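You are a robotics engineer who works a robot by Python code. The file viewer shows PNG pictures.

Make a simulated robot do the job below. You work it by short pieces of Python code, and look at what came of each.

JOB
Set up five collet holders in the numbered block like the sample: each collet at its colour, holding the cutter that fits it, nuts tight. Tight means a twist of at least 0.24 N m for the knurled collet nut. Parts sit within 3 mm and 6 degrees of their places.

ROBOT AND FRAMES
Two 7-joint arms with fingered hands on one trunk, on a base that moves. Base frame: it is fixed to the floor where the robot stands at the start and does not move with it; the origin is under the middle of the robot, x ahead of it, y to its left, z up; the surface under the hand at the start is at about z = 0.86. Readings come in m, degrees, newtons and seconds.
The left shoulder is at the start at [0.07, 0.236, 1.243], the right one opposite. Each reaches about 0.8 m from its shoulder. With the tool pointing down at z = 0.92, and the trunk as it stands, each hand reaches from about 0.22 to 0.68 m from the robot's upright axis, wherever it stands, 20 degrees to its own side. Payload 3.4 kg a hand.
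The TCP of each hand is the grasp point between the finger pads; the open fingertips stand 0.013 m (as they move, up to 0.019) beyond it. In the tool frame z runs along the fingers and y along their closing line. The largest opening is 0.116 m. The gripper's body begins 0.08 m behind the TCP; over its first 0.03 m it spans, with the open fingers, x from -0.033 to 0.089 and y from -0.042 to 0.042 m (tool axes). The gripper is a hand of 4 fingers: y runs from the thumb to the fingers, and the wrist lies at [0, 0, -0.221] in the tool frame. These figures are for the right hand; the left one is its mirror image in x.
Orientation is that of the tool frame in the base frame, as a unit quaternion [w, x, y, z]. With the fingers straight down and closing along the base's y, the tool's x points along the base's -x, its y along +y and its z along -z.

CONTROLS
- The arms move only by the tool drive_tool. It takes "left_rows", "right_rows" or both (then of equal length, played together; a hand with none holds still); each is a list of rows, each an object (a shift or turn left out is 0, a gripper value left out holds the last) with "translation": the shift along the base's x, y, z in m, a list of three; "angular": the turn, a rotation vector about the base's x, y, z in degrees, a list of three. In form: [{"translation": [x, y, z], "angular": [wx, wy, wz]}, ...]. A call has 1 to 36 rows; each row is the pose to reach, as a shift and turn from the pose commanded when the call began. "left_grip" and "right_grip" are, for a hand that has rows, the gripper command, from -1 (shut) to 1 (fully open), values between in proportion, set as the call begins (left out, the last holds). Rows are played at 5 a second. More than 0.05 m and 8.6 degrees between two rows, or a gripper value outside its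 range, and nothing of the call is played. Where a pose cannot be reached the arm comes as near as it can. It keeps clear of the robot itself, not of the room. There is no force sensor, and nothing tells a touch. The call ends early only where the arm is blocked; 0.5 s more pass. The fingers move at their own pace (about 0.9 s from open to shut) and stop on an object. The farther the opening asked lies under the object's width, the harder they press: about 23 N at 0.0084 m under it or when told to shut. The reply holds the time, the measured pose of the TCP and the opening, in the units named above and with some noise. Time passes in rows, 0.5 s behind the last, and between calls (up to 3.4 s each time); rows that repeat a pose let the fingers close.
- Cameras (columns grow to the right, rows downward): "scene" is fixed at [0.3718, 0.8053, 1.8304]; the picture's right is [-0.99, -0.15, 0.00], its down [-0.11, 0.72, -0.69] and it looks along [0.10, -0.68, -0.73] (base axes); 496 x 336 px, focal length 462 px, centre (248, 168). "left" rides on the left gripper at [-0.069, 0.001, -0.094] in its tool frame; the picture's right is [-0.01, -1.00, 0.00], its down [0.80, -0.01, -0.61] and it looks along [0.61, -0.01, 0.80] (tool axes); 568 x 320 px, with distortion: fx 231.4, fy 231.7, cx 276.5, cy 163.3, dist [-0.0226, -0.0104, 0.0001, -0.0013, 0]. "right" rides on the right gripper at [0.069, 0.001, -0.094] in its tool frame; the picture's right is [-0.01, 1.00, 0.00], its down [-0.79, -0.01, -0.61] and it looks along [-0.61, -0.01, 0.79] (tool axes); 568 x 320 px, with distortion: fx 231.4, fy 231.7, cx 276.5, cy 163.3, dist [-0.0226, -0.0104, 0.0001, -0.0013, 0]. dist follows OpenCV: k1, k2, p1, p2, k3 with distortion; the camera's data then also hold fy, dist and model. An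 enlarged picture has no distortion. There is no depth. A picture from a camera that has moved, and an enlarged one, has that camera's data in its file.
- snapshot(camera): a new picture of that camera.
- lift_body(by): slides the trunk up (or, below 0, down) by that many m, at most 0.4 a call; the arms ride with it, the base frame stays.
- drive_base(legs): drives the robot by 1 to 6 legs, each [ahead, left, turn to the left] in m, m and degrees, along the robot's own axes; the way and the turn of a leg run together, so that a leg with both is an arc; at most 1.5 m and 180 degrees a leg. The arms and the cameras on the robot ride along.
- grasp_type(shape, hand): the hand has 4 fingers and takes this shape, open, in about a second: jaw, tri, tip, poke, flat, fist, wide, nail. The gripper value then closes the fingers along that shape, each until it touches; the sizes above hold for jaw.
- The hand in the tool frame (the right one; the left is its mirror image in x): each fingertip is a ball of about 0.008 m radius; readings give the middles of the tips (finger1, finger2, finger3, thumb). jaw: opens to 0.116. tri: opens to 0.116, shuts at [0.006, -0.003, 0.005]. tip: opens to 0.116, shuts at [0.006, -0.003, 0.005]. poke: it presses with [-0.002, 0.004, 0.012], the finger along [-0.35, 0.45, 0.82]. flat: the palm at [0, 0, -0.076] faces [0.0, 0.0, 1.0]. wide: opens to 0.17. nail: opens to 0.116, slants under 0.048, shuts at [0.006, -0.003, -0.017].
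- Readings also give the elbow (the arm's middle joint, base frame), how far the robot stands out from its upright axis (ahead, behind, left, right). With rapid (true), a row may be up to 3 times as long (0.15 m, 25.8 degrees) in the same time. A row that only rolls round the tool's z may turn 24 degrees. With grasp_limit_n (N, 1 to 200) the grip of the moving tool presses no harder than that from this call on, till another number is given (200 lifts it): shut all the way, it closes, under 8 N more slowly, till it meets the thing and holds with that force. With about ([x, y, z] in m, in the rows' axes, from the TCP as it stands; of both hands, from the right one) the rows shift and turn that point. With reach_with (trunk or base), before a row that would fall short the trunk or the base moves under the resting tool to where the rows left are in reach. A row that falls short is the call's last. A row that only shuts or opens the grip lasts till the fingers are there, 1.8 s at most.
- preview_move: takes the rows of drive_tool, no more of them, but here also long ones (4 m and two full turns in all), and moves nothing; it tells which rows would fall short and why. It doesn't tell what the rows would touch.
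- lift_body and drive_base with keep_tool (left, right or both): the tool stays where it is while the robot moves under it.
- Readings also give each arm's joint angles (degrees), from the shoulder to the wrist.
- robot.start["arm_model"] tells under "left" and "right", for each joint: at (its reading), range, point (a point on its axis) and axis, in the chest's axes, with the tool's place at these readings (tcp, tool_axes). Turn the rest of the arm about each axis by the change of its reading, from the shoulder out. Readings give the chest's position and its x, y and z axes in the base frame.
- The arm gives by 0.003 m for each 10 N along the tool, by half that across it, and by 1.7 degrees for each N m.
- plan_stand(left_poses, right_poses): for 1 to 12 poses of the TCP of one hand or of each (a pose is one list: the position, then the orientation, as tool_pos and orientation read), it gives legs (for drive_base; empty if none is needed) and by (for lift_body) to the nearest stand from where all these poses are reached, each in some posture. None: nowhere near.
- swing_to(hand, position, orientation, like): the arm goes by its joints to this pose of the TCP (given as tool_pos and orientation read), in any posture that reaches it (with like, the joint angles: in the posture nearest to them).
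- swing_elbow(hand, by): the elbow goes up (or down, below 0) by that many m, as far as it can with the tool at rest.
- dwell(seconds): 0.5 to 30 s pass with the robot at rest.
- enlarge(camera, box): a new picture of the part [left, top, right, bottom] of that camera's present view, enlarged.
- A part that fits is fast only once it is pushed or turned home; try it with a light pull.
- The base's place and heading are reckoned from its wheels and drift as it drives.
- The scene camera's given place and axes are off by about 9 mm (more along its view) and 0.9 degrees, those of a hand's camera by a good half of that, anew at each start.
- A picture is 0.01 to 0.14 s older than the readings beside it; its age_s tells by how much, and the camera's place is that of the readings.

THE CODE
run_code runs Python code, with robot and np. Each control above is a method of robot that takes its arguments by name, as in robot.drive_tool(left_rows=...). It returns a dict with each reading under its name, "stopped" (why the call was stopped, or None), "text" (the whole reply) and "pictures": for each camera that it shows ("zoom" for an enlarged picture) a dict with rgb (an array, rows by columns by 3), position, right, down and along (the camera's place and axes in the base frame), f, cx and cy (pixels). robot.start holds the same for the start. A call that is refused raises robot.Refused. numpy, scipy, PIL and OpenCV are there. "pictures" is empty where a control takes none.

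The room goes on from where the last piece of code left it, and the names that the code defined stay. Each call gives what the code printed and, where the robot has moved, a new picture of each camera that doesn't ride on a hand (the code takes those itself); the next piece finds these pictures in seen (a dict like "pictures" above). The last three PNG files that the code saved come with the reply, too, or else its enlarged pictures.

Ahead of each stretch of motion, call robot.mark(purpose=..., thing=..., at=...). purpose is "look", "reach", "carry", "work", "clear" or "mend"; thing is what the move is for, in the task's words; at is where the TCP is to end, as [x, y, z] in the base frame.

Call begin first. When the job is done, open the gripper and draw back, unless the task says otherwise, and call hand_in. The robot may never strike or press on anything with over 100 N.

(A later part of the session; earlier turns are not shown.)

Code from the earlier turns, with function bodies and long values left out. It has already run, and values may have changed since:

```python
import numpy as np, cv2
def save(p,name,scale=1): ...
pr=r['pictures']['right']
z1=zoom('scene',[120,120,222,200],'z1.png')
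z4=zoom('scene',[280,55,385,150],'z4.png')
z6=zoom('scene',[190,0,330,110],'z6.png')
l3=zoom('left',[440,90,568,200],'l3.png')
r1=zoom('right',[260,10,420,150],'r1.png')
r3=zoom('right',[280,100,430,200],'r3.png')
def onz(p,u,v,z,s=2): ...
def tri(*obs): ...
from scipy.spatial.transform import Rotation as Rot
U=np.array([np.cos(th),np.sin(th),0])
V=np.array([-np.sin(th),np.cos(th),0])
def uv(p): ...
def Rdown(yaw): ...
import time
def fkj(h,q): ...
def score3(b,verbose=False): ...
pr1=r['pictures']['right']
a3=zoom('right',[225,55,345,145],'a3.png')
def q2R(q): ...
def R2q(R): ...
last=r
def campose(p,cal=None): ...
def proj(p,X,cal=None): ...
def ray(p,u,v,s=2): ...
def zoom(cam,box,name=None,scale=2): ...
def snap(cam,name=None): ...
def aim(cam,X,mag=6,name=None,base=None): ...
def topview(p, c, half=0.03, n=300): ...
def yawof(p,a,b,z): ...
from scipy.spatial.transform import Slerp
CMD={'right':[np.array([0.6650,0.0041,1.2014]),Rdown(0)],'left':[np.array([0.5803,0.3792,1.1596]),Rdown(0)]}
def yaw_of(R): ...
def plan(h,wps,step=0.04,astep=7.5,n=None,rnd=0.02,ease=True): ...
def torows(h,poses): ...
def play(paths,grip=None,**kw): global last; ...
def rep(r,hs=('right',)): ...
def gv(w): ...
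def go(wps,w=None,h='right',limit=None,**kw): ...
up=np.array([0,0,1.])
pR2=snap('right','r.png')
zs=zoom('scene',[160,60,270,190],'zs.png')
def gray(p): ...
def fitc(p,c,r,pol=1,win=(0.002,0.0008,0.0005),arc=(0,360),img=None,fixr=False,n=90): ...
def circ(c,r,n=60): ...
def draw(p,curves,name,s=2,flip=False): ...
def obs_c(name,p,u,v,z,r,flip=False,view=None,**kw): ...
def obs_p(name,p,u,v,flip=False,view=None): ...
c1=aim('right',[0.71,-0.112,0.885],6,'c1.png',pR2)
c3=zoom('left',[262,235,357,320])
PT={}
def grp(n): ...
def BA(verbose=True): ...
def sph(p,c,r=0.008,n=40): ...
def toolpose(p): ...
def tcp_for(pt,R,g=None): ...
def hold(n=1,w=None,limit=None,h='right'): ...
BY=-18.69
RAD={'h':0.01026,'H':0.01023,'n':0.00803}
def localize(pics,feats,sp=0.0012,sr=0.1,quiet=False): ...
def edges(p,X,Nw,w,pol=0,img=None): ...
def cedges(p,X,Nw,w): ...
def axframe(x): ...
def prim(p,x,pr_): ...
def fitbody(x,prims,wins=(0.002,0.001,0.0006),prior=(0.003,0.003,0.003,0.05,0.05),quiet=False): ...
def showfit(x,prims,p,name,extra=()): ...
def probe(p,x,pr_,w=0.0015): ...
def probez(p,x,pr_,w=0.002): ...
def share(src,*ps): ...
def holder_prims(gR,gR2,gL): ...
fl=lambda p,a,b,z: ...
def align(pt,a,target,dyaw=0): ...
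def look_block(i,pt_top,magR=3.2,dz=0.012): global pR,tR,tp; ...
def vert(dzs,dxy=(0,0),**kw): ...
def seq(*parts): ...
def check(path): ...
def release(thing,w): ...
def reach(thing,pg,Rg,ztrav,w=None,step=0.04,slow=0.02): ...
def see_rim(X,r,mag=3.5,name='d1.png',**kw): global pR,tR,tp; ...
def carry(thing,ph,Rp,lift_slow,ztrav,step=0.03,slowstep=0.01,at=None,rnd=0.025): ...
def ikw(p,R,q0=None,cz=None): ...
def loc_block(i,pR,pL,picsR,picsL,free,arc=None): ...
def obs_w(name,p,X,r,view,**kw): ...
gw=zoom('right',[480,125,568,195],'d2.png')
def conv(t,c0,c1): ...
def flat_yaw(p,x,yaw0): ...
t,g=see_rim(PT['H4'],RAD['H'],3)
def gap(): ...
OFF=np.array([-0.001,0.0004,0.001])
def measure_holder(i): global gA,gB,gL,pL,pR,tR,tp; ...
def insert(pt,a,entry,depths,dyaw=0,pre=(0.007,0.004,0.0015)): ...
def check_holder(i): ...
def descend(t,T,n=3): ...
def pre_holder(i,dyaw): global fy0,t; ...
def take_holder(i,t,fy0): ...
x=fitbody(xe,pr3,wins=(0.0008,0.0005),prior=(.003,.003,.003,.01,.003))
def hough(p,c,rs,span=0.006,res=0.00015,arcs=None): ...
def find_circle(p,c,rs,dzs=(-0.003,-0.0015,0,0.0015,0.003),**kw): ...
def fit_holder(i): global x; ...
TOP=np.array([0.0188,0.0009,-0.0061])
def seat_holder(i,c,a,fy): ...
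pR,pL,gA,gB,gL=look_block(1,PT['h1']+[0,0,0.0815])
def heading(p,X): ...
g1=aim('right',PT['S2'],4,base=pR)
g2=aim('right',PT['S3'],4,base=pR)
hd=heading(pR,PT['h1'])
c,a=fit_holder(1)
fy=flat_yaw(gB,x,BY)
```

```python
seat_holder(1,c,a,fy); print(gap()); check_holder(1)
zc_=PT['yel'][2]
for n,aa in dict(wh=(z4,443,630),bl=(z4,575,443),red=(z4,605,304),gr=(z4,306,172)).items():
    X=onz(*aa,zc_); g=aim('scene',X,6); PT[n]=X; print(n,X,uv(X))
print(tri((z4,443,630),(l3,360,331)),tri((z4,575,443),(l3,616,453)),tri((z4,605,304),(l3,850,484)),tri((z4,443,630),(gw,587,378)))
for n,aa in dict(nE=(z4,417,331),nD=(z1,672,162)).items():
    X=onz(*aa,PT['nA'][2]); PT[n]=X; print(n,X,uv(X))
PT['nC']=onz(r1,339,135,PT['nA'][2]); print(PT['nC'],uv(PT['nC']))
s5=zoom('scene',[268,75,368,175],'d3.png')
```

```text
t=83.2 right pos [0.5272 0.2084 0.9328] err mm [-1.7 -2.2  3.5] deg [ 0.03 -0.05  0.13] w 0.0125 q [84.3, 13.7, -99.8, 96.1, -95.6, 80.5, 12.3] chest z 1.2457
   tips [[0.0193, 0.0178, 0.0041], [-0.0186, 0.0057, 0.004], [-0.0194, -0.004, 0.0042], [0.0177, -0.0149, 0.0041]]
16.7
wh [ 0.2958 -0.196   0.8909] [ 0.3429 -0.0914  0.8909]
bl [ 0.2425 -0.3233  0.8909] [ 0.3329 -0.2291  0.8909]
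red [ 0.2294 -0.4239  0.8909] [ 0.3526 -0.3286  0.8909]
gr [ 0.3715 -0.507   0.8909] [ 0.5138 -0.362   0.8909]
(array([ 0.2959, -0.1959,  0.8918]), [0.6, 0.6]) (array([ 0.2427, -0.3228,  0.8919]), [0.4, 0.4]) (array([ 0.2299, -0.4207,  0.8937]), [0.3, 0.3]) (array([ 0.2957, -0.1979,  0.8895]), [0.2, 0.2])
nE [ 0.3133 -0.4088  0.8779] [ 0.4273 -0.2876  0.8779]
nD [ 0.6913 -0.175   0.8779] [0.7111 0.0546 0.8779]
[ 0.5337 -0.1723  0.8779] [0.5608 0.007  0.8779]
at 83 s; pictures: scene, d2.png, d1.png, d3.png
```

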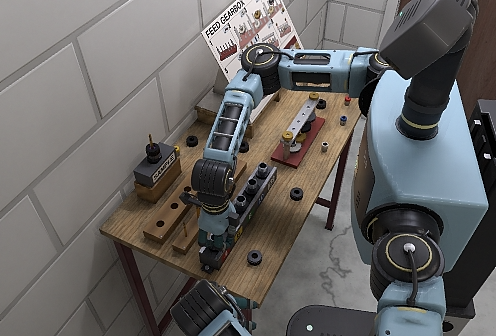

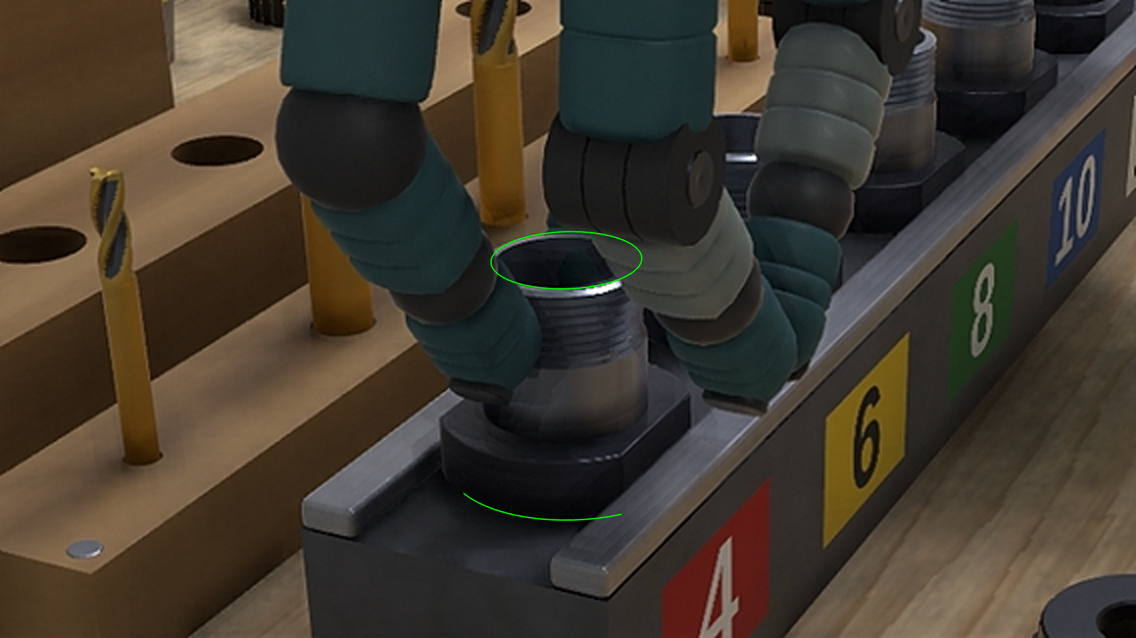

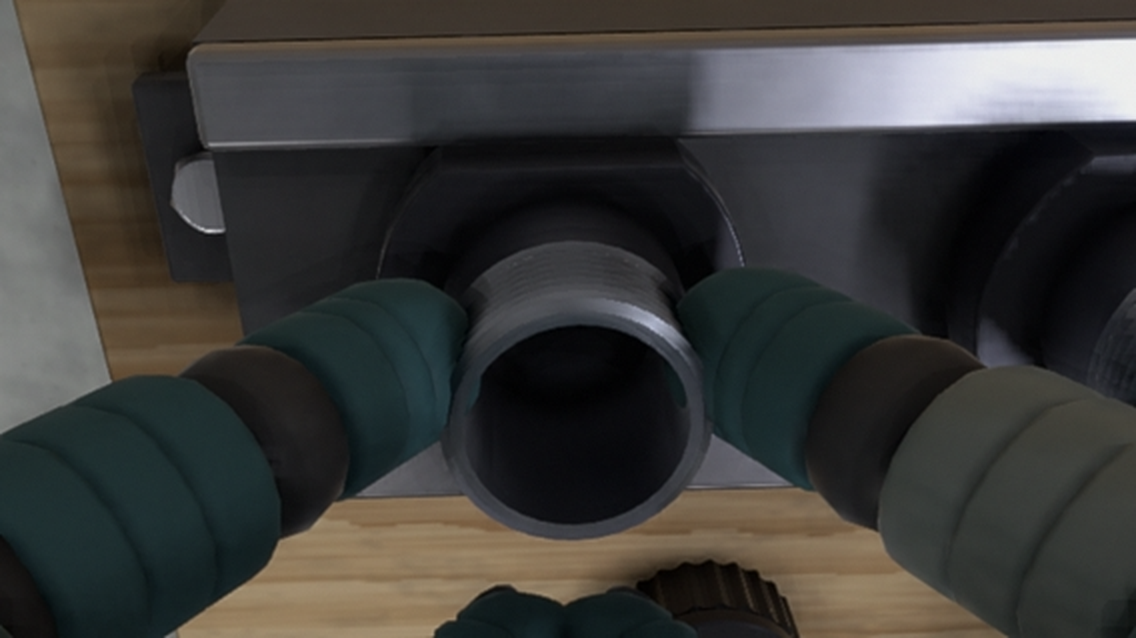

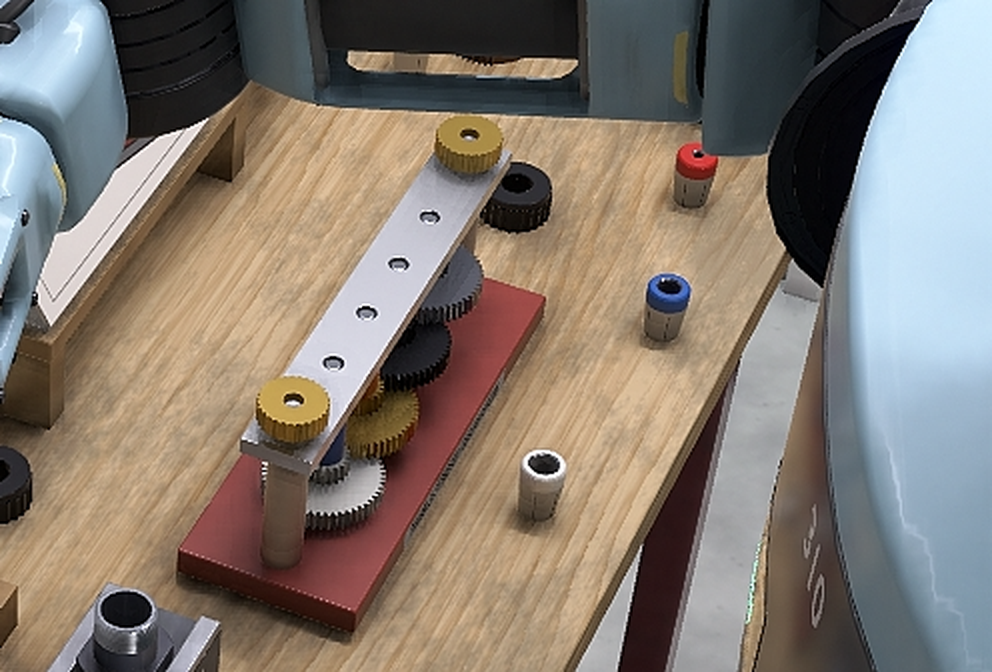

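```python
pr1['cam']='right'
w_=tri((r3,197,378),(pr1,380,203)); print('wall',w_,uv(w_[0]))
w_=tri((r3,197,378),(pR2,452,398)); print('wall',w_,uv(w_[0]))
zt=0.8595
print('table back',uv(onz(c1,600,497,zt)),uv(onz(a3,100,278,zt)),uv(onz(a3,1088,572,zt)))
print('pedestal foot',uv(onz(r3,502,141,zt)),uv(onz(r3,424,285,zt)),uv(onz(c1,979,438,zt)))
w_=tri((z1,402,185),(r3,512,458)); print('sample block top back',w_,uv(w_[0]))
w_=tri((z1,537,237),(r3,598,322)); print('sample block top front',w_,uv(w_[0]))
print('poster stand',uv(onz(zs,688,403,zt)),uv(onz(pR2,254,275,zt)),uv(onz(zs,823,217,zt)),uv(onz(z4,281,110,zt)))
w_=tri((zs,688,325),(r1,208,88)); print('poster low corner',w_,uv(w_[0]))
w_=tri((z6,136,199),(pr,395,511)); print('poster top corner',w_,uv(w_[0]))
print('gearbox base',[uv(onz(s5,*q,zt+0.012)) for q in ((178,553),(357,612),(546,297))])
w_=tri((s5,293,403),(l3,580,129)); print('knob L',w_,uv(w_[0]))
w_=tri((s5,469,135),(l3,1093,347)); print('knob R',w_,uv(w_[0]))
print('gear',uv(onz(z4,391,165,zt+0.008)),uv(onz(z4,335,168,zt+0.008)),'tray',[uv(onz(z4,*q,zt+0.028)) for q in ((550,205),(735,251),(603,112))])
save(pr1,'d1.png',2); save(pR2,'d2.png',2)
```

```text
wall (array([ 0.754 , -0.1545,  0.912 ]), [1.0, 1.0]) [0.7639 0.0941 0.912 ]
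wall (array([ 0.7541, -0.1528,  0.9141]), [2.6, 2.6]) [0.7635 0.0957 0.9141]
table back [0.7593 0.1316 0.8595] [0.759  0.1329 0.8595] [0.7577 0.4396 0.8595]
pedestal foot [0.6753 0.1722 0.8595] [0.7343 0.1729 0.8595] [0.7347 0.1717 0.8595]
sample block top back (array([ 0.7467, -0.0646,  0.9625]), [0.4, 0.4]) [0.7283 0.1769 0.9625]
sample block top front (array([ 0.6983, -0.0488,  0.9613]), [0.3, 0.3]) [0.6774 0.1764 0.9613]
poster stand [ 0.5607 -0.0493  0.8595] [ 0.7586 -0.0458  0.8595] [ 0.5617 -0.2452  0.8595] [ 0.5592 -0.4471  0.8595]
poster low corner (array([ 0.5136, -0.2156,  0.9295]), [0.7, 0.7]) [ 0.5555 -0.0405  0.9295]
poster top corner (array([ 0.6573, -0.2637,  1.1856]), [0.5, 0.5]) [ 0.7071 -0.0403  1.1856]
gearbox base [array([0.4697, 0.0116, 0.8715]), array([0.3867, 0.0095, 0.8715]), array([ 0.3868, -0.2191,  0.8715])]
knob L (array([ 0.4041, -0.1335,  0.9712]), [0.9, 0.9]) [0.4256 0.0023 0.9712]
knob R (array([ 0.3419, -0.3192,  0.9711]), [0.2, 0.2]) [ 0.4259 -0.1934  0.9711]
gear [ 0.489  -0.4171  0.8675] [ 0.5128 -0.4025  0.8675] tray [array([ 0.4013, -0.3938,  0.8875]), array([ 0.312 , -0.3983,  0.8875]), array([ 0.4033, -0.4778,  0.8875])]
at 83 s; pictures: d1.png, d2.png
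```

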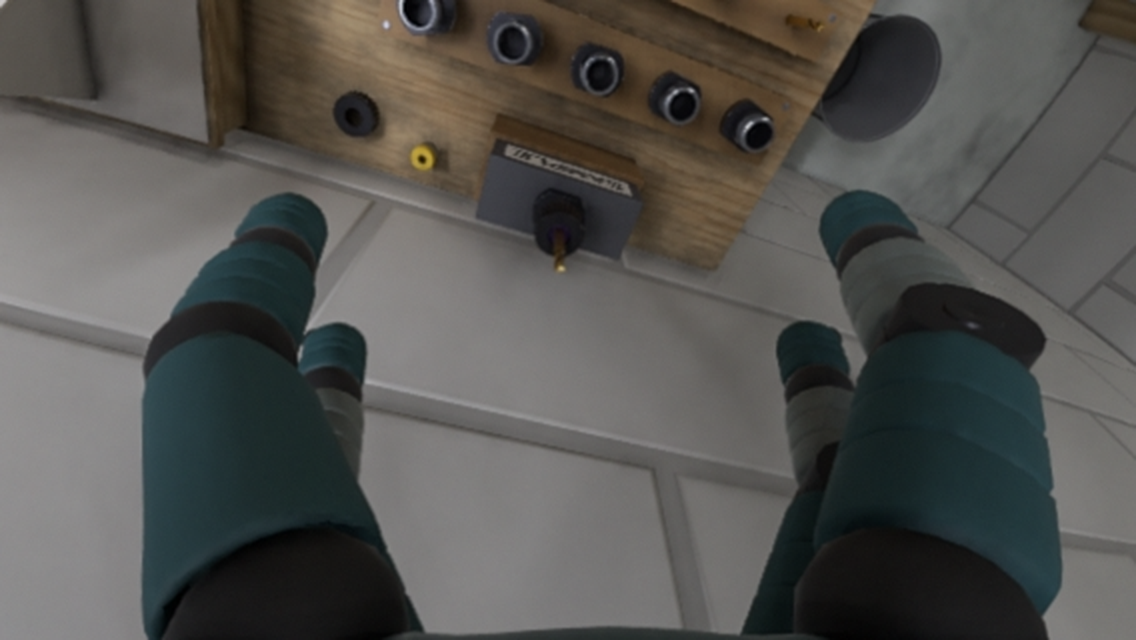

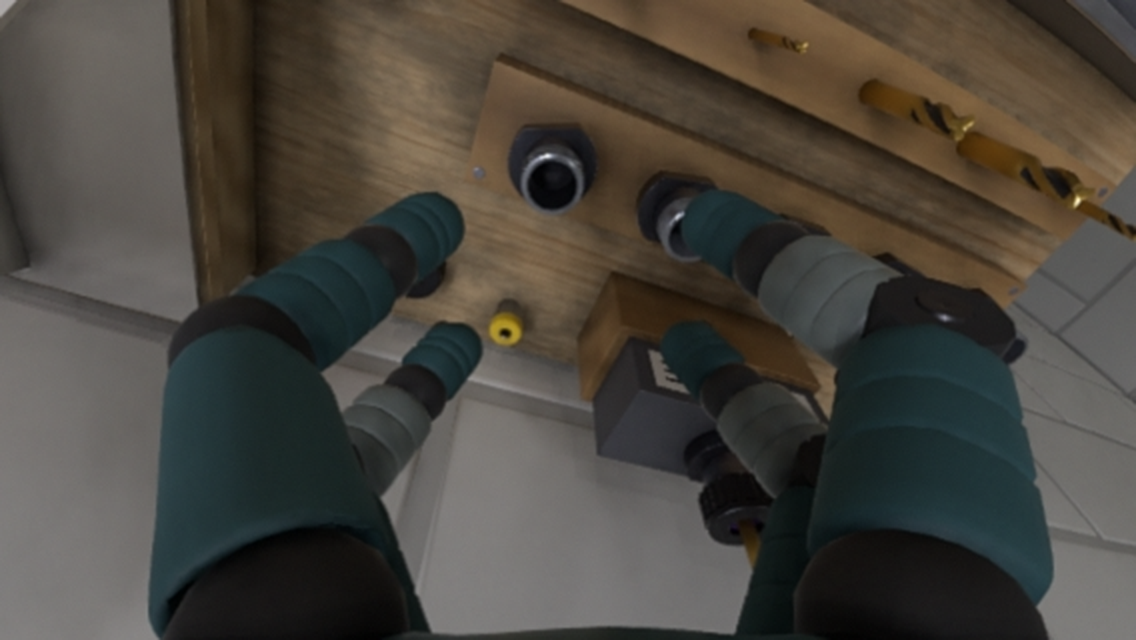

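```python
def intool(p,u,v,xp,s=2):
    o,d=ray(p,u,v,s); tp_,tR_=toolpose(p); o=tR_.T@(o-tp_); d=tR_.T@d; return (o+d*(xp-o[0])/d[0])*1000
def unflip(p,u,v): H,W=p['rgb'].shape[:2]; return (p,(1135-u)*W*2/1136,(639-v)*H*2/640)
tp2,tR2=toolpose(pR2)
def T2(*ob): X,e=tri(*ob); return (tR2.T@(X-tp2)*1000).round(1),e
print('f1 knuckle disc',T2((pR2,941,305),unflip(c3,660,283)),T2((pR2,941,305),(zs,497,349)))
print('f1 distal joint',T2((pR2,783,265),unflip(c3,638,395)))
print('thumb distal',T2((pR2,378,265),unflip(c3,680,368)),'thumb knuckle',T2((pR2,240,350),unflip(c3,682,278)))
print('f2 distal',T2((pR2,728,390),unflip(c3,521,394)),'f3 distal',T2((pR2,416,390),unflip(c3,571,367)))
for nm,pp,q in (('116',pr1,(975,308)),('50',pR2,(941,305)),('17',pR,(885,292))): print(nm,intool(pp,*q,0.0305))
for nm,pp,q in (('116',pr1,(878,262)),('50',pR2,(783,265)),('17',pR,(710,250))): print(nm,'distal',intool(pp,*q,0.019))
for nm,pp,q in (('116',pr1,(232,352)),('50',pR2,(240,350)),('17',pR,(303,330))): print(nm,'thumb knuckle',intool(pp,*q,0.019))
# side view of the whole hand now
pL=snap('left'); tp,tR=toolpose(snap('right'))
g=aim('left',tp+[0,0,0.075],2.2,base=pL)
box=lambda x0,x1,y0,y1,z:np.array([[x0,y0,z],[x1,y0,z],[x1,y1,z],[x0,y1,z],[x0,y0,z]])@tR.T+tp
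draw(g,[box(-.033,.089,-.042,.042,-.08),box(-.033,.089,-.042,.042,-.11),tp+tR@[0.069,0,-.094]],'d1.png',flip=True)
g=aim('scene',tp+[0,0,0.1],4); draw(g,[box(-.033,.089,-.042,.042,-.08),box(-.033,.089,-.042,.042,-.11),tp+tR@[0.069,0,-.094],circ(tp+tR@[0,0,-.166],0.04),circ(tp+tR@[0,0,-.221],0.05)],'d2.png')
```

```text
f1 knuckle disc (array([ 27.9,  50.5, -44.1]), [0.2, 0.2]) (array([ 26.7,  52.8, -41.6]), [0.2, 0.2])
f1 distal joint (array([ 17.9,  42.8, -13.5]), [0.7, 0.7])
thumb distal (array([ 20.6, -38.2, -16.9]), [0.7, 0.7]) thumb knuckle (array([ 21.3, -50. , -44.5]), [0.1, 0.1])
f2 distal (array([-19.1,  39.7, -13. ]), [0.0, 0.0]) f3 distal (array([-16.8, -38. , -16. ]), [1.0, 1.0])
116 [ 30.5     51.0774 -48.1436]
50 [ 30.5     46.8741 -47.4357]
17 [ 30.5     41.0841 -44.3104]
116 distal [ 19.      60.9292 -15.7036]
50 distal [ 19.      41.2128 -16.8058]
17 distal [ 19.      28.4811 -10.4541]
116 thumb knuckle [ 19.     -53.5681 -42.2964]
50 thumb knuckle [ 19.     -52.5456 -41.8213]
17 thumb knuckle [ 19.     -44.7122 -36.7998]
at 83 s; pictures: d1.png, d2.png
```

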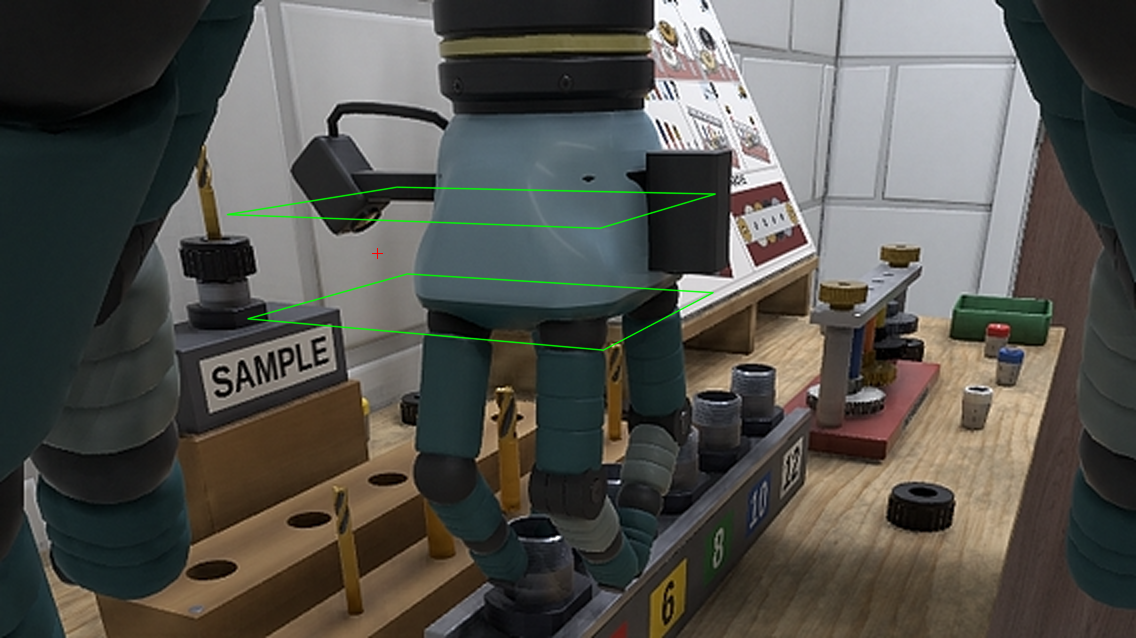

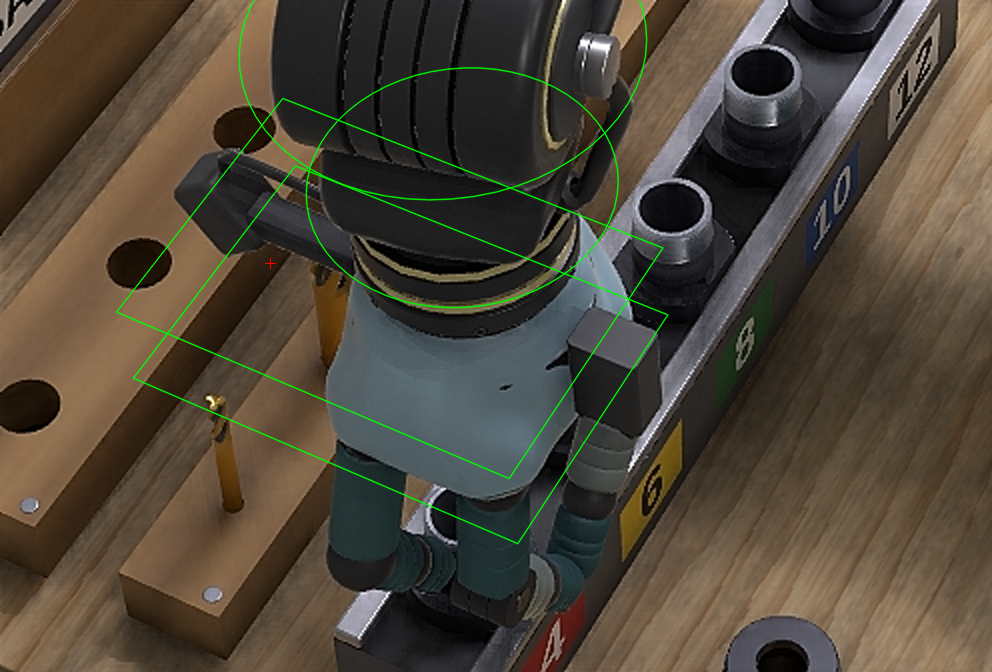

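```python
def hand_spheres(w):
    S=[]
    for sx in (-1,1):
        for sy in (-1,1):
            yt=w/2+0.008; yk=np.interp(w,[0,.017,.05,.116],[.040,.045,.051,.054]); yd=np.interp(w,[0,.017,.05,.116],[.021,.028,.042,.062])
            P=np.array([[yt,.005],[yd,-.013],[yk,-.042],[.033,-.082]]); rs=[.008,.0085,.0115,.0105]
            for k in range(3):
                for f in (0,.33,.66): S.append([sx*.019,sy*((1-f)*P[k,0]+f*P[k+1,0]),(1-f)*P[k,1]+f*P[k+1,1],(1-f)*rs[k]+f*rs[k+1]])
    for zz in (-.092,-.11,-.13):
        for xx in (-.021,0,.021):
            for yy in (-.03,0,.03): S.append([xx,yy,zz,.0135])
    S+=[[-.042,0,zz,.013] for zz in (-.092,-.105,-.12)]+[[.086,0,-.118,.02],[.055,0,-.122,.012],[0,0,-.16,.038],[0,0,-.19,.045],[0,0,-.221,.062]]
    return np.array(S)
BOX={'wall':(.764,1,-2,2,0,3),'table':(.297,.76,-.52,.434,.8,.8595),'ped':(.675,.735,.172,.305,.8,.925),'sblock':(.677,.7285,.1765,.299,.8,.9625),
 'hrack':(.585,.638,.068,.40,.8,.884),'crack':(.514,.554,.068,.41,.8,.884),'block':(.421,.474,.069,.40,.8,.907),'stand':(.558,.76,-.46,-.04,.8,.93),
 'gbase':(.386,.47,-.22,.012,.8,.872),'gears':(.392,.462,-.19,-.02,.8,.93),'gplate':(.41,.442,-.21,.018,.8,.957),'tray':(.31,.405,-.48,-.392,.8,.888)}
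CYL={'snut':(.7026,.2376,.02,1.005),'scut':(.7026,.2376,.004,1.052),'knobL':(.4256,.0023,.015,.972),'knobR':(.4259,-.1934,.015,.972),'gear':(.489,-.417,.028,.882)}
for n in ('nA','nB','nC','nD','nE'): CYL[n]=(*uv(PT[n])[:2],.019,.878)
for n in ('yel','wh','bl','red','gr'): CYL[n]=(*uv(PT[n])[:2],.0105,.891)
PT['c8']=2*PT['c4']-PT['c10']; PT['c8'][2]=0.9423
for n,d_ in dict(c4=4,c6=6,c8=8,c10=10,c12=12).items(): CYL[n]=(*uv(PT[n])[:2],d_/2000,PT[n][2])
for j in range(1,6): CYL['S%d'%j]=(*uv(PT['h%d'%j])[:2],.013,.938); CYL['F%d'%j]=(*uv(PT['h%d'%j])[:2],.02,.9135)
UVM=np.array([U,V,up])
def clear(p,R,w,skip=(),det=False):
    S=hand_spheres(w); X=(S[:,:3]@R.T+p)@UVM.T; r=S[:,3]; D={}
    for n,b in BOX.items():
        if n in skip: continue
        q=np.maximum(np.array(b[0::2])-X,X-np.array(b[1::2])); D[n]=(np.linalg.norm(np.maximum(q,0),axis=1)+np.minimum(q.max(1),0)-r).min()
    for n,c_ in CYL.items():
        if n in skip: continue
        q=np.stack([np.hypot(X[:,0]-c_[0],X[:,1]-c_[1])-c_[2],X[:,2]-c_[3]],1); D[n]=(np.linalg.norm(np.maximum(q,0),axis=1)+np.minimum(q.max(1),0)-r).min()
    nrm=np.array([-(1.1856-.9295),0,.7071-.5555]); nrm/=np.linalg.norm(nrm)
    q=np.stack([-( -(X-[.5555,0,.9295])@nrm),X[:,1]+0.04,X[:,2]-1.19,.555-X[:,0]],1); D['poster']=(np.linalg.norm(np.maximum(q,0),axis=1)+np.minimum(q.max(1),0)-r).min()
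    k=sorted(D,key=D.get)
    return [(n,round(float(D[n])*1000,1)) for n in k[:3]] if det else D[k[0]]
def Rtilt(yaw,tilt,roll=0): return Rdown(yaw)@Rot.from_euler('yx',[tilt,roll],degrees=True).as_matrix()
def search(n,w=0.030,pairs=(1,-1),tilts=range(-30,31,5),yaws=range(-180,180,10),top=8):
    out=[]
    for pair in pairs:
        for yaw in yaws:
            for tilt in tilts:
                R=Rtilt(yaw,tilt); p=PT[n]-[0,0,0.005]-R@[pair*.019,0,.005]
                out.append((round(min(clear(p+[0,0,dz],R,w,(n,)) for dz in (0,0.03,0.06))*1000,1),pair,yaw,tilt))
    out.sort(reverse=True)
    for o in out[:top]:
        R=Rtilt(o[2],o[3]); p=PT[n]-[0,0,0.005]-R@[o[1]*.019,0,.005]; print(o,clear(p,R,w,(n,),True),ikw(p,R,[85,30,-97,80,-95,80,(160-o[2]+180)%360-180]))
t0=time.time(); search('yel',pairs=(1,)); print(); search('yel',pairs=(-1,)); print(time.time()-t0)
```

```text
(np.float64(0.4), 1, -180, 25) [('nD', 0.4), ('table', 2.3), ('ped', 3.7)] (array([  73.7,   56.7,  -97. ,   89.3, -117.5,   49.9,  -45.8]), np.float64(0.0))
(np.float64(0.0), 1, -180, 20) [('wall', 0.0), ('nD', 2.1), ('ped', 3.0)] (array([  75.3,   54.2,  -97. ,   85.1, -110.4,   54.2,  -51.2]), np.float64(0.0))
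(np.float64(-1.3), 1, 170, 20) [('ped', -1.3), ('wall', -0.8), ('sblock', 1.9)] (array([  75.4,   52.3,  -97. ,   85.4, -114.4,   57.5,  -37.7]), np.float64(0.0))
(np.float64(-1.3), 1, -180, 30) [('nD', -1.3), ('table', -0.6), ('ped', 4.5)] (array([  71.7,   58.9,  -97. ,   92.8, -125.7,   45.9,  -39.6]), np.float64(0.0))
(np.float64(-1.4), 1, 170, 30) [('ped', -1.4), ('table', -0.6), ('sblock', 3.0)] (array([  71.8,   56.2,  -97. ,   93.3, -131. ,   52.1,  -25.4]), np.float64(0.0))
(np.float64(-1.4), 1, 170, 25) [('ped', -1.4), ('table', 2.3), ('sblock', 2.5)] (array([  73.7,   54.4,  -97. ,   89.7, -122.3,   54.6,  -31.7]), np.float64(0.0))
(np.float64(-3.3), 1, -140, 25) [('nD', -3.3), ('wall', -1.7), ('poster', 0.4)] (array([  74.3,   57. ,  -97. ,   75.3,  -81.3,   45.4, -117.4]), np.float64(0.0))
(np.float64(-3.3), 1, -170, 20) [('nD', -3.3), ('wall', 1.5), ('table', 5.4)] (array([  75.3,   55.4,  -97. ,   83.7, -105. ,   51.6,  -65.9]), np.float64(0.0))

(np.float64(2.3), -1, 0, -15) [('ped', 2.3), ('nD', 4.0), ('sblock', 5.3)] (array([  76.7,   51.2,  -97. ,   80.1, -104.2,   58.8,  124. ]), np.float64(0.0))
(np.float64(2.1), -1, 0, -20) [('nD', 2.1), ('ped', 3.0), ('table', 5.4)] (array([  75.3,   54.2,  -97. ,   85.1, -110.4,   54.2,  128.8]), np.float64(0.0))
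(np.float64(1.7), -1, 0, -10) [('ped', 1.7), ('sblock', 4.0), ('nD', 5.4)] (array([ 77.7,  47.7, -97. ,  74.2, -98.8,  63.5, 119.5]), np.float64(0.0))
(np.float64(1.5), -1, 10, -5) [('nD', 1.5), ('ped', 4.2), ('sblock', 6.7)] (array([ 78.4,  44.1, -97. ,  66.6, -93. ,  68. , 103.7]), np.float64(0.0))
(np.float64(0.9), -1, 0, -5) [('ped', 0.9), ('sblock', 2.8), ('nD', 7.4)] (array([ 78.4,  43.7, -97. ,  67.3, -94.2,  68.4, 115.1]), np.float64(0.0))
(np.float64(0.4), -1, 10, -10) [('nD', 0.4), ('ped', 5.7), ('sblock', 8.7)] (array([ 77.7,  48.3, -97. ,  73.3, -96.3,  62.6, 107.1]), np.float64(0.0))
(np.float64(0.4), -1, 0, -25) [('nD', 0.4), ('table', 2.3), ('ped', 3.7)] (array([  73.6,   56.7,  -97. ,   89.3, -117.5,   49.9,  134.3]), np.float64(0.0))
(np.float64(-1.0), -1, -10, -5) [('ped', -1.0), ('sblock', 0.1), ('wall', 12.5)] (array([ 78.5,  43.1, -97. ,  67.5, -95.2,  69. , 126.2]), np.float64(0.0))
10.174082279205322
at 83 s; pictures: none, as the robot has not moved
```

```python
nD_=CYL.pop('nD')
print('yellow without nD'); search('yel',pairs=(1,),tilts=range(0,26,5),yaws=range(-200,-100,5),top=4); search('yel',pairs=(-1,),tilts=range(-25,1,5),yaws=range(-20,80,5),top=5)
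CYL['nD']=nD_
for n in ('wh','bl','red','gr'):
    print(n); 
    for yaw in range(-180,180,30):
        R=Rtilt(yaw+BY,0); p=PT[n]-[0,0,0.005]-R@[.019,0,.005]; q,e=ikw(p,R,[85,70,-97,120,-95,80,0])
        print('  ',round(yaw+BY),clear(p,R,0.034,(n,'table'),True)[:2],q[[1,3,6]],e)
```

```text
yellow without nD
(np.float64(4.7), 1, -155, 20) [('wall', 4.7), ('table', 5.4), ('ped', 19.0)] (array([ 75.5,  55.7, -97. ,  79.5, -94.8,  49.9, -89.9]), np.float64(0.0))
(np.float64(3.5), 1, -160, 20) [('wall', 3.5), ('table', 5.4), ('ped', 15.3)] (array([ 75.4,  55.8, -97. ,  81.2, -98.4,  50.1, -81.7]), np.float64(0.0))
(np.float64(3.4), 1, -150, 20) [('wall', 3.4), ('table', 5.4), ('hrack', 21.9)] (array([ 75.6,  55.5, -97. ,  77.6, -91.2,  50. , -98.2]), np.float64(0.0))
(np.float64(2.4), 1, -165, 20) [('wall', 2.4), ('table', 5.4), ('ped', 11.8)] (array([  75.4,   55.7,  -97. ,   82.5, -101.8,   50.7,  -73.7]), np.float64(0.0))
(np.float64(8.5), -1, 15, -15) [('table', 8.5), ('ped', 10.0), ('wall', 12.3)] (array([ 76.7,  52.3, -97. ,  78. , -98.1,  56.6, 103.5]), np.float64(0.0))
(np.float64(8.3), -1, 20, -15) [('wall', 8.3), ('table', 8.5), ('ped', 13.2)] (array([ 76.7,  52.4, -97. ,  76.8, -95.8,  56.2,  96.3]), np.float64(0.0))
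(np.float64(8.2), -1, 15, -10) [('ped', 8.2), ('wall', 8.9), ('sblock', 11.4)] (array([ 77.7,  48.5, -97. ,  72.5, -95. ,  62.3, 100.7]), np.float64(0.0))
(np.float64(7.2), -1, 10, -15) [('ped', 7.2), ('table', 8.5), ('sblock', 10.6)] (array([  76.7,   52.1,  -97. ,   78.9, -100.3,   57.1,  110.5]), np.float64(0.0))
(np.float64(5.7), -1, 10, -10) [('ped', 5.7), ('sblock', 8.7), ('table', 11.8)] (array([ 77.7,  48.3, -97. ,  73.3, -96.3,  62.6, 107.1]), np.float64(0.0))
wh
   -199 [('gplate', 31.9), ('gbase', 37.2)] [122.9 144.  -37.2] 14.9
   -169 [('gears', 13.8), ('gbase', 25.6)] [124.6 144.  -69.6] 10.0
   -139 [('gears', -3.5), ('gplate', 14.0)] [ 125.6  144.  -102.3] 4.2
   -109 [('gears', -8.5), ('gplate', 7.5)] [ 125.5  143.7 -134.2] 0.0
   -79 [('gears', -17.5), ('gplate', -5.1)] [ 124.   142.7 -164.6] 0.0
   -49 [('gears', -16.2), ('gplate', -1.4)] [ 122.2  142.5 -193.3] 0.0
   -19 [('gears', -0.1), ('gbase', 6.8)] [120.6 143.2 139. ] 0.0
   11 [('gears', -16.1), ('gplate', -1.3)] [119.2 144.  111.8] 1.8
   41 [('gears', -17.5), ('gplate', -5.1)] [118. 144.  84.] 7.5
   71 [('gears', -8.5), ('gplate', 7.4)] [118.  144.   55.3] 13.0
   101 [('gears', -3.6), ('gplate', 13.9)] [119.1 144.   25.5] 16.8
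   131 [('gears', 13.6), ('gbase', 25.6)] [120.9 144.   -5.4] 17.5
bl
   -199 [('knobR', 27.0), ('gplate', 36.2)] [133.  127.9 -85.3] 0.0
   -169 [('knobR', 21.9), ('gplate', 35.2)] [ 132.7  125.8 -119.8] 0.0
   -139 [('gbase', 32.6), ('red', 32.7)] [ 132.   123.8 -151.7] 0.0
   -109 [('gplate', 23.2), ('gbase', 24.6)] [ 131.3  122.4 -180.9] 0.0
   -79 [('gears', 11.7), ('gplate', 21.0)] [ 130.6  122.  -208.3] 0.0
   -49 [('gears', 5.4), ('gplate', 8.6)] [ 130.   122.6 -235. ] 0.0
   -19 [('gears', 9.7), ('gbase', 12.4)] [129.9 124.1  98.5] 0.0
   11 [('gbase', 11.8), ('knobR', 14.7)] [130.2 126.1  71.5] 0.0
   41 [('gplate', 7.9), ('gbase', 10.6)] [130.9 128.1  43.7] 0.0
   71 [('gears', -0.2), ('gplate', 17.4)] [131.8 129.6  14.4] 0.0
   101 [('gears', 11.7), ('gplate', 23.9)] [132.6 130.1 -16.9] 0.0
   131 [('gears', 23.6), ('gbase', 34.8)] [133.1 129.4 -50.3] 0.0
red
   -199 [('tray', 23.8), ('bl', 47.3)] [ 126.6  104.8 -126.4] 0.0
   -169 [('tray', 11.2), ('bl', 49.7)] [ 125.7  102.3 -159. ] 0.0
   -139 [('tray', 8.6), ('nE', 48.9)] [ 124.7   99.9 -188.1] 0.0
   -109 [('tray', 17.3), ('nE', 36.7)] [ 123.9   98.3 -214.8] 0.0
   -79 [('tray', 8.6), ('nE', 31.4)] [ 123.4   97.9 -240.3] 0.0
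   -49 [('tray', 11.2), ('nE', 21.3)] [ 123.4   98.8 -265.7] 0.0
   -19 [('nE', 14.4), ('tray', 23.8)] [123.9 100.9  68.1] 0.0
   11 [('nE', 26.6), ('tray', 28.0)] [124.8 103.4  40.7] 0.0
   41 [('nE', 14.2), ('bl', 32.7)] [125.9 105.8  11.3] 0.0
   71 [('nE', 22.5), ('bl', 43.2)] [126.8 107.4 -20.4] 0.0
   101 [('nE', 31.4), ('bl', 39.6)] [127.3 107.8 -54.8] 0.0
   131 [('tray', 28.0), ('bl', 33.2)] [127.3 106.8 -90.9] 0.0
gr
   -199 [('gear', -1.8), ('poster', -1.4)] [ 103.7   71.6 -109.8] 0.0
   -169 [('gear', -4.1), ('poster', 6.3)] [ 102.3   68.  -142.3] 0.0
   -139 [('poster', -9.7), ('stand', -7.7)] [ 100.1   64.  -174.2] 0.0
   -109 [('poster', -15.3), ('stand', -10.0)] [  97.9   60.5 -205.1] 0.0
   -79 [('poster', -26.2), ('stand', -18.5)] [  96.1   58.7 -234.8] 0.0
   -49 [('poster', -24.1), ('stand', -18.0)] [  95.5   59.1 -263.2] 0.0
   -19 [('poster', -7.4), ('stand', -4.8)] [96.  61.7 69.2] 0.0
   11 [('poster', -24.1), ('stand', -17.9)] [97.6 65.5 41.8] 0.0
   41 [('poster', -26.2), ('stand', -18.5)] [99.6 69.5 13.8] 0.0
   71 [('poster', -15.4), ('stand', -10.1)] [101.7  72.6 -15.3] 0.0
   101 [('poster', -9.8), ('stand', -7.7)] [103.3  74.2 -45.8] 0.0
   131 [('gear', 0.5), ('poster', 6.4)] [104.1  73.8 -77.4] 0.0
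at 83 s; pictures: none, as the robot has not moved
```

```python
search('gr',w=0.034,pairs=(1,),tilts=range(0,21,5),yaws=range(100,190,5),top=4)
cy,ry,e,n=fitc(c1,PT['yel'],0.004); print(cy,ry,e,n); xy=np.r_[cy,0,0]
print('cap far',probe(c1,xy,('arc',0.0015,.0100,140,220)),'cap sil',probe(c1,xy,('sil',.003,.007,.0105,.0105,1)),probe(c1,xy,('sil',.003,.007,.0105,.0105,-1)))
print('cap bottom z',probez(c1,xy,('arc',.008,.0105,-40,40),0.003),'cone',probe(c1,xy,('sil',.012,.028,.0097,.0078,1)),probe(c1,xy,('sil',.012,.028,.0097,.0078,-1)))
print('bottom',probez(c1,xy,('arc',.031,.0073,-30,30),0.003))
draw(c1,[prim(c1,xy,q)[0] for q in (('arc',0,ry,0,360),('arc',.008,.0105,-90,90),('arc',0.002,.0105,0,360),('arc',.031,.0073,-80,80))],'d1.png')
cw,rw,e,n=fitc(gw,onz(gw,587,378,0.8909),0.007); print(cw,rw,e,n); xw=np.r_[cw,0,0]
draw(gw,[prim(gw,xw,q)[0] for q in (('arc',0,rw,0,360),('arc',.008,.0105,-90,90),('arc',0.002,.0105,0,360),('arc',.031,.0073,-80,80))],'d2.png')
```

```text
(np.float64(4.3), 1, 110, 20) [('gear', 4.3), ('stand', 5.1), ('table', 5.4)] (array([  53.7,  112. ,  -97. ,   96.1, -103.1,   37.7,  -23. ]), np.float64(0.0))
(np.float64(3.0), 1, 115, 20) [('gear', 3.0), ('table', 5.4), ('stand', 8.9)] (array([  52.4,  112.8,  -97. ,   96. , -100.6,   34.7,  -29.8]), np.float64(0.0))
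(np.float64(3.0), 1, 115, 15) [('gear', 3.0), ('stand', 6.3), ('table', 8.5)] (array([ 55.4, 111.5, -97. ,  91.7, -90.5,  40.2, -40.4]), np.float64(0.0))
(np.float64(3.0), 1, 115, 10) [('gear', 3.0), ('stand', 3.6), ('poster', 5.5)] (array([ 58. , 109.5, -97. ,  86.6, -82.9,  46.2, -48.4]), np.float64(0.0))
[ 0.7237 -0.1191  0.8909] 0.0040417477661114296 0.015122085063747504 84
cap far [-0.02  0.09  0.13] cap sil [-0.51 -0.49 -0.47] [-1.13 -0.62 -0.52]
cap bottom z [-0.85 -0.72 -0.65] cone [-0.54  0.18  0.24] [-0.01  0.05  0.14]
bottom [-2.41 -2.09 -1.67]
[ 0.2973 -0.1965  0.8909] 0.006983352710980807 0.03621112807429983 90
at 83 s; pictures: d1.png, d2.png
```

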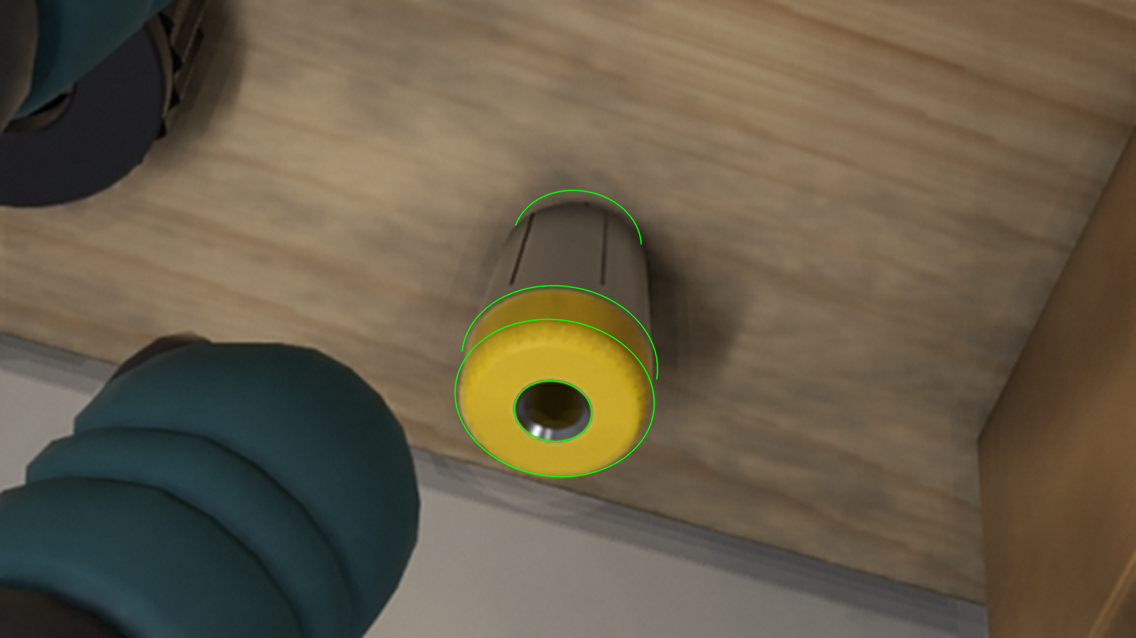

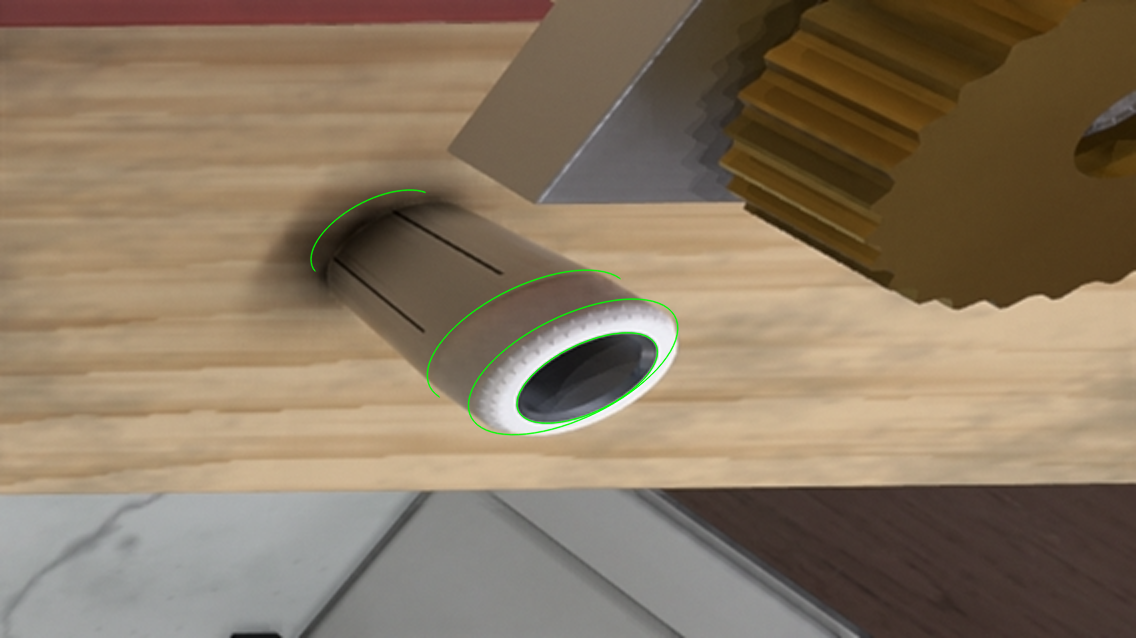

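```python
BOX['table']=(.297,.76,-.52,.434,.8,.863); CYL['gear']=(.489,-.417,.029,.873); CYL['pinion']=(.489,-.417,.012,.886)
def shoulder(): return np.array(last['chest position'])+np.array(last['chest axes']).T@np.array([0.0661,-0.2363,0])
def via(p0,p1,z,R0,R1,rmin=0.275,n=6):
    """level waypoints from above p0 to above p1 that keep the wrist away from the shoulder"""
    s=shoulder()[:2]; out=[]; sl=Slerp([0,1],Rot.from_matrix([R0,R1])); P=[(1-f)*np.array(p0[:2])+f*np.array(p1[:2]) for f in np.linspace(0,1,50)]
    r0,r1=np.linalg.norm(P[0]-s),np.linalg.norm(P[-1]-s); rmin=min(rmin,max(r0,r1)); need=min(np.linalg.norm(q-s) for q in P)
    if need>=min(rmin,r0,r1)-1e-4: return [([p1[0],p1[1],z],R1)]
    d=np.array(p1[:2])-p0[:2]; nn=np.array([d[1],-d[0]])/np.linalg.norm(d); nn*=np.sign(nn@(P[25]-s))
    for b in np.arange(0,0.3,0.005):
        Q=[q+nn*b*4*f*(1-f) for q,f in zip(P,np.linspace(0,1,50))]
        if min(np.linalg.norm(q-s) for q in Q)>=min(rmin,r0,r1)-1e-3: break
    for f in np.linspace(0,1,n+1)[1:]:
        q=(1-f)*np.array(p0[:2])+f*np.array(p1[:2])+nn*b*4*f*(1-f); out.append(([q[0],q[1],z],sl(f).as_matrix()))
    return out
def safe(path,w,skip=(),lim=0.004,held=None):
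    ps=[tuple(CMD['right'])]+list(path); worst=(1,None)
    for (pa,Ra),(pb,Rb) in zip(ps[:-1],ps[1:]):
        for f in (0.5,1):
            d=clear(pa+(pb-pa)*f+OFF,Rb,w,skip,True)[0]
            if d[1]/1000<worst[0]: worst=(d[1]/1000,d[0],(pa+(pb-pa)*f).round(3))
    print('clearance',worst,'rows',len(path)); assert worst[0]>lim
def travel(pe,Re,z,w,skip=(),step=0.045,first=None,grip=None,rmin=0.275,lim=0.004,**kw):
    p0,R0=CMD['right']; parts=[]
    if first: parts.append(([(p0+[0,0,first[0]],None)],dict(step=first[1],ease=False)))
    parts.append(([([p0[0],p0[1],z],None)]+via(p0,pe,z,R0,Re,rmin)+[(pe,Re)],dict(step=step,rnd=0.025)))
    path=seq(*parts); safe(path,w,skip,lim); check(path)
    return play({'right':path},None if grip is None else {'right':gv(grip)},**kw)
CTOP=np.array([0.0191,0.0009,0.0003])   # collet top in the tool frame at the grasp
BORE=dict(red=.003,yel=.004,gr=.005,bl=.006,wh=.007)
def collet_prims(g,n): return [(g,('arc',0,BORE[n],0,355)),(g,('arc',0.0012,.0097,125,235)),(g,('arc',.008,.010,-60,60)),(g,('arc',.028,.0075,-50,50))]
def see_collet(n,name='d1.png'):
    global pR,tp,tR,g
    pR=snap('right'); tp,tR=toolpose(pR); g=aim('right',PT[n]-[0,0,.008],4.5,base=pR)
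    c=find_circle(g,PT[n],[BORE[n],0.0099],dzs=(0,),span=0.007); c,rr,e,k=fitc(g,c,BORE[n],win=(0.0008,0.0005))
    pr_=collet_prims(g,n); x_=fitbody(np.r_[c,0,0],pr_,wins=(0.0008,0.0005),prior=(.003,.003,.0005,.0005,.0005))
    t=tR.T@(x_[:3]-tp); print('plane',c,'bore dia',round(rr*2000,2),'in tool',(t*1000).round(2),'seen-cmd',tp-CMD['right'][0]); showfit(x_,pr_,g,name); return t
release('collet holder',0.036)
OFF[:]=[-0.001,0,0]
Rg=Rdown(140); pg=tcp_for(PT['red'],Rg,CTOP)
robot.mark(purpose='reach',thing='red collet',at=pg.tolist())
travel(pg+[0,0,0.028],Rg,1.01,0.036,skip=('S1','F1','block','red'))
t=see_collet('red'); save(pR,'r.png',2)
```

```text
t=84.2 right pos [0.5287 0.209  0.9321] err mm [-0.2 -1.6  2.8] deg [ 0.03 -0.05  0.13] w 0.0379 q [84.2, 13.7, -99.9, 96.0, -95.8, 80.4, 12.2] chest z 1.2456
   tips [[0.019, 0.0282, 0.0052], [-0.0187, 0.0237, 0.0038], [-0.0191, -0.024, 0.0047], [0.0195, -0.0273, 0.0042]]
clearance (0.0152, 'S2', array([0.529, 0.211, 0.94 ])) rows 22
t=90.1 right pos [ 0.2138 -0.4133  0.9205] err mm [-2.6 -2.3  1.3] deg [-0.15 -0.07  0.01] w 0.0361 q [75.8, 141.1, -106.5, 109.2, -87.5, 62.3, -84.1] chest z 1.2413
   tips [[0.0191, 0.026, 0.0046], [-0.0187, 0.0261, 0.0043], [-0.0192, -0.0264, 0.0048], [0.0188, -0.0262, 0.0044]]
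top [ 0.2239 -0.4173  0.8909] tilt deg [ 0. -0.] res mm [(0.05, 68), (0.11, 18), (-0.01, 24), (-0.09, 20)]
plane [ 0.2233 -0.4171  0.8909] bore dia 6.18 in tool [11.17 -2.58 28.32] seen-cmd [-0.0026 -0.0011  0.0001]
at 90 s; pictures: scene, d1.png, r.png
```

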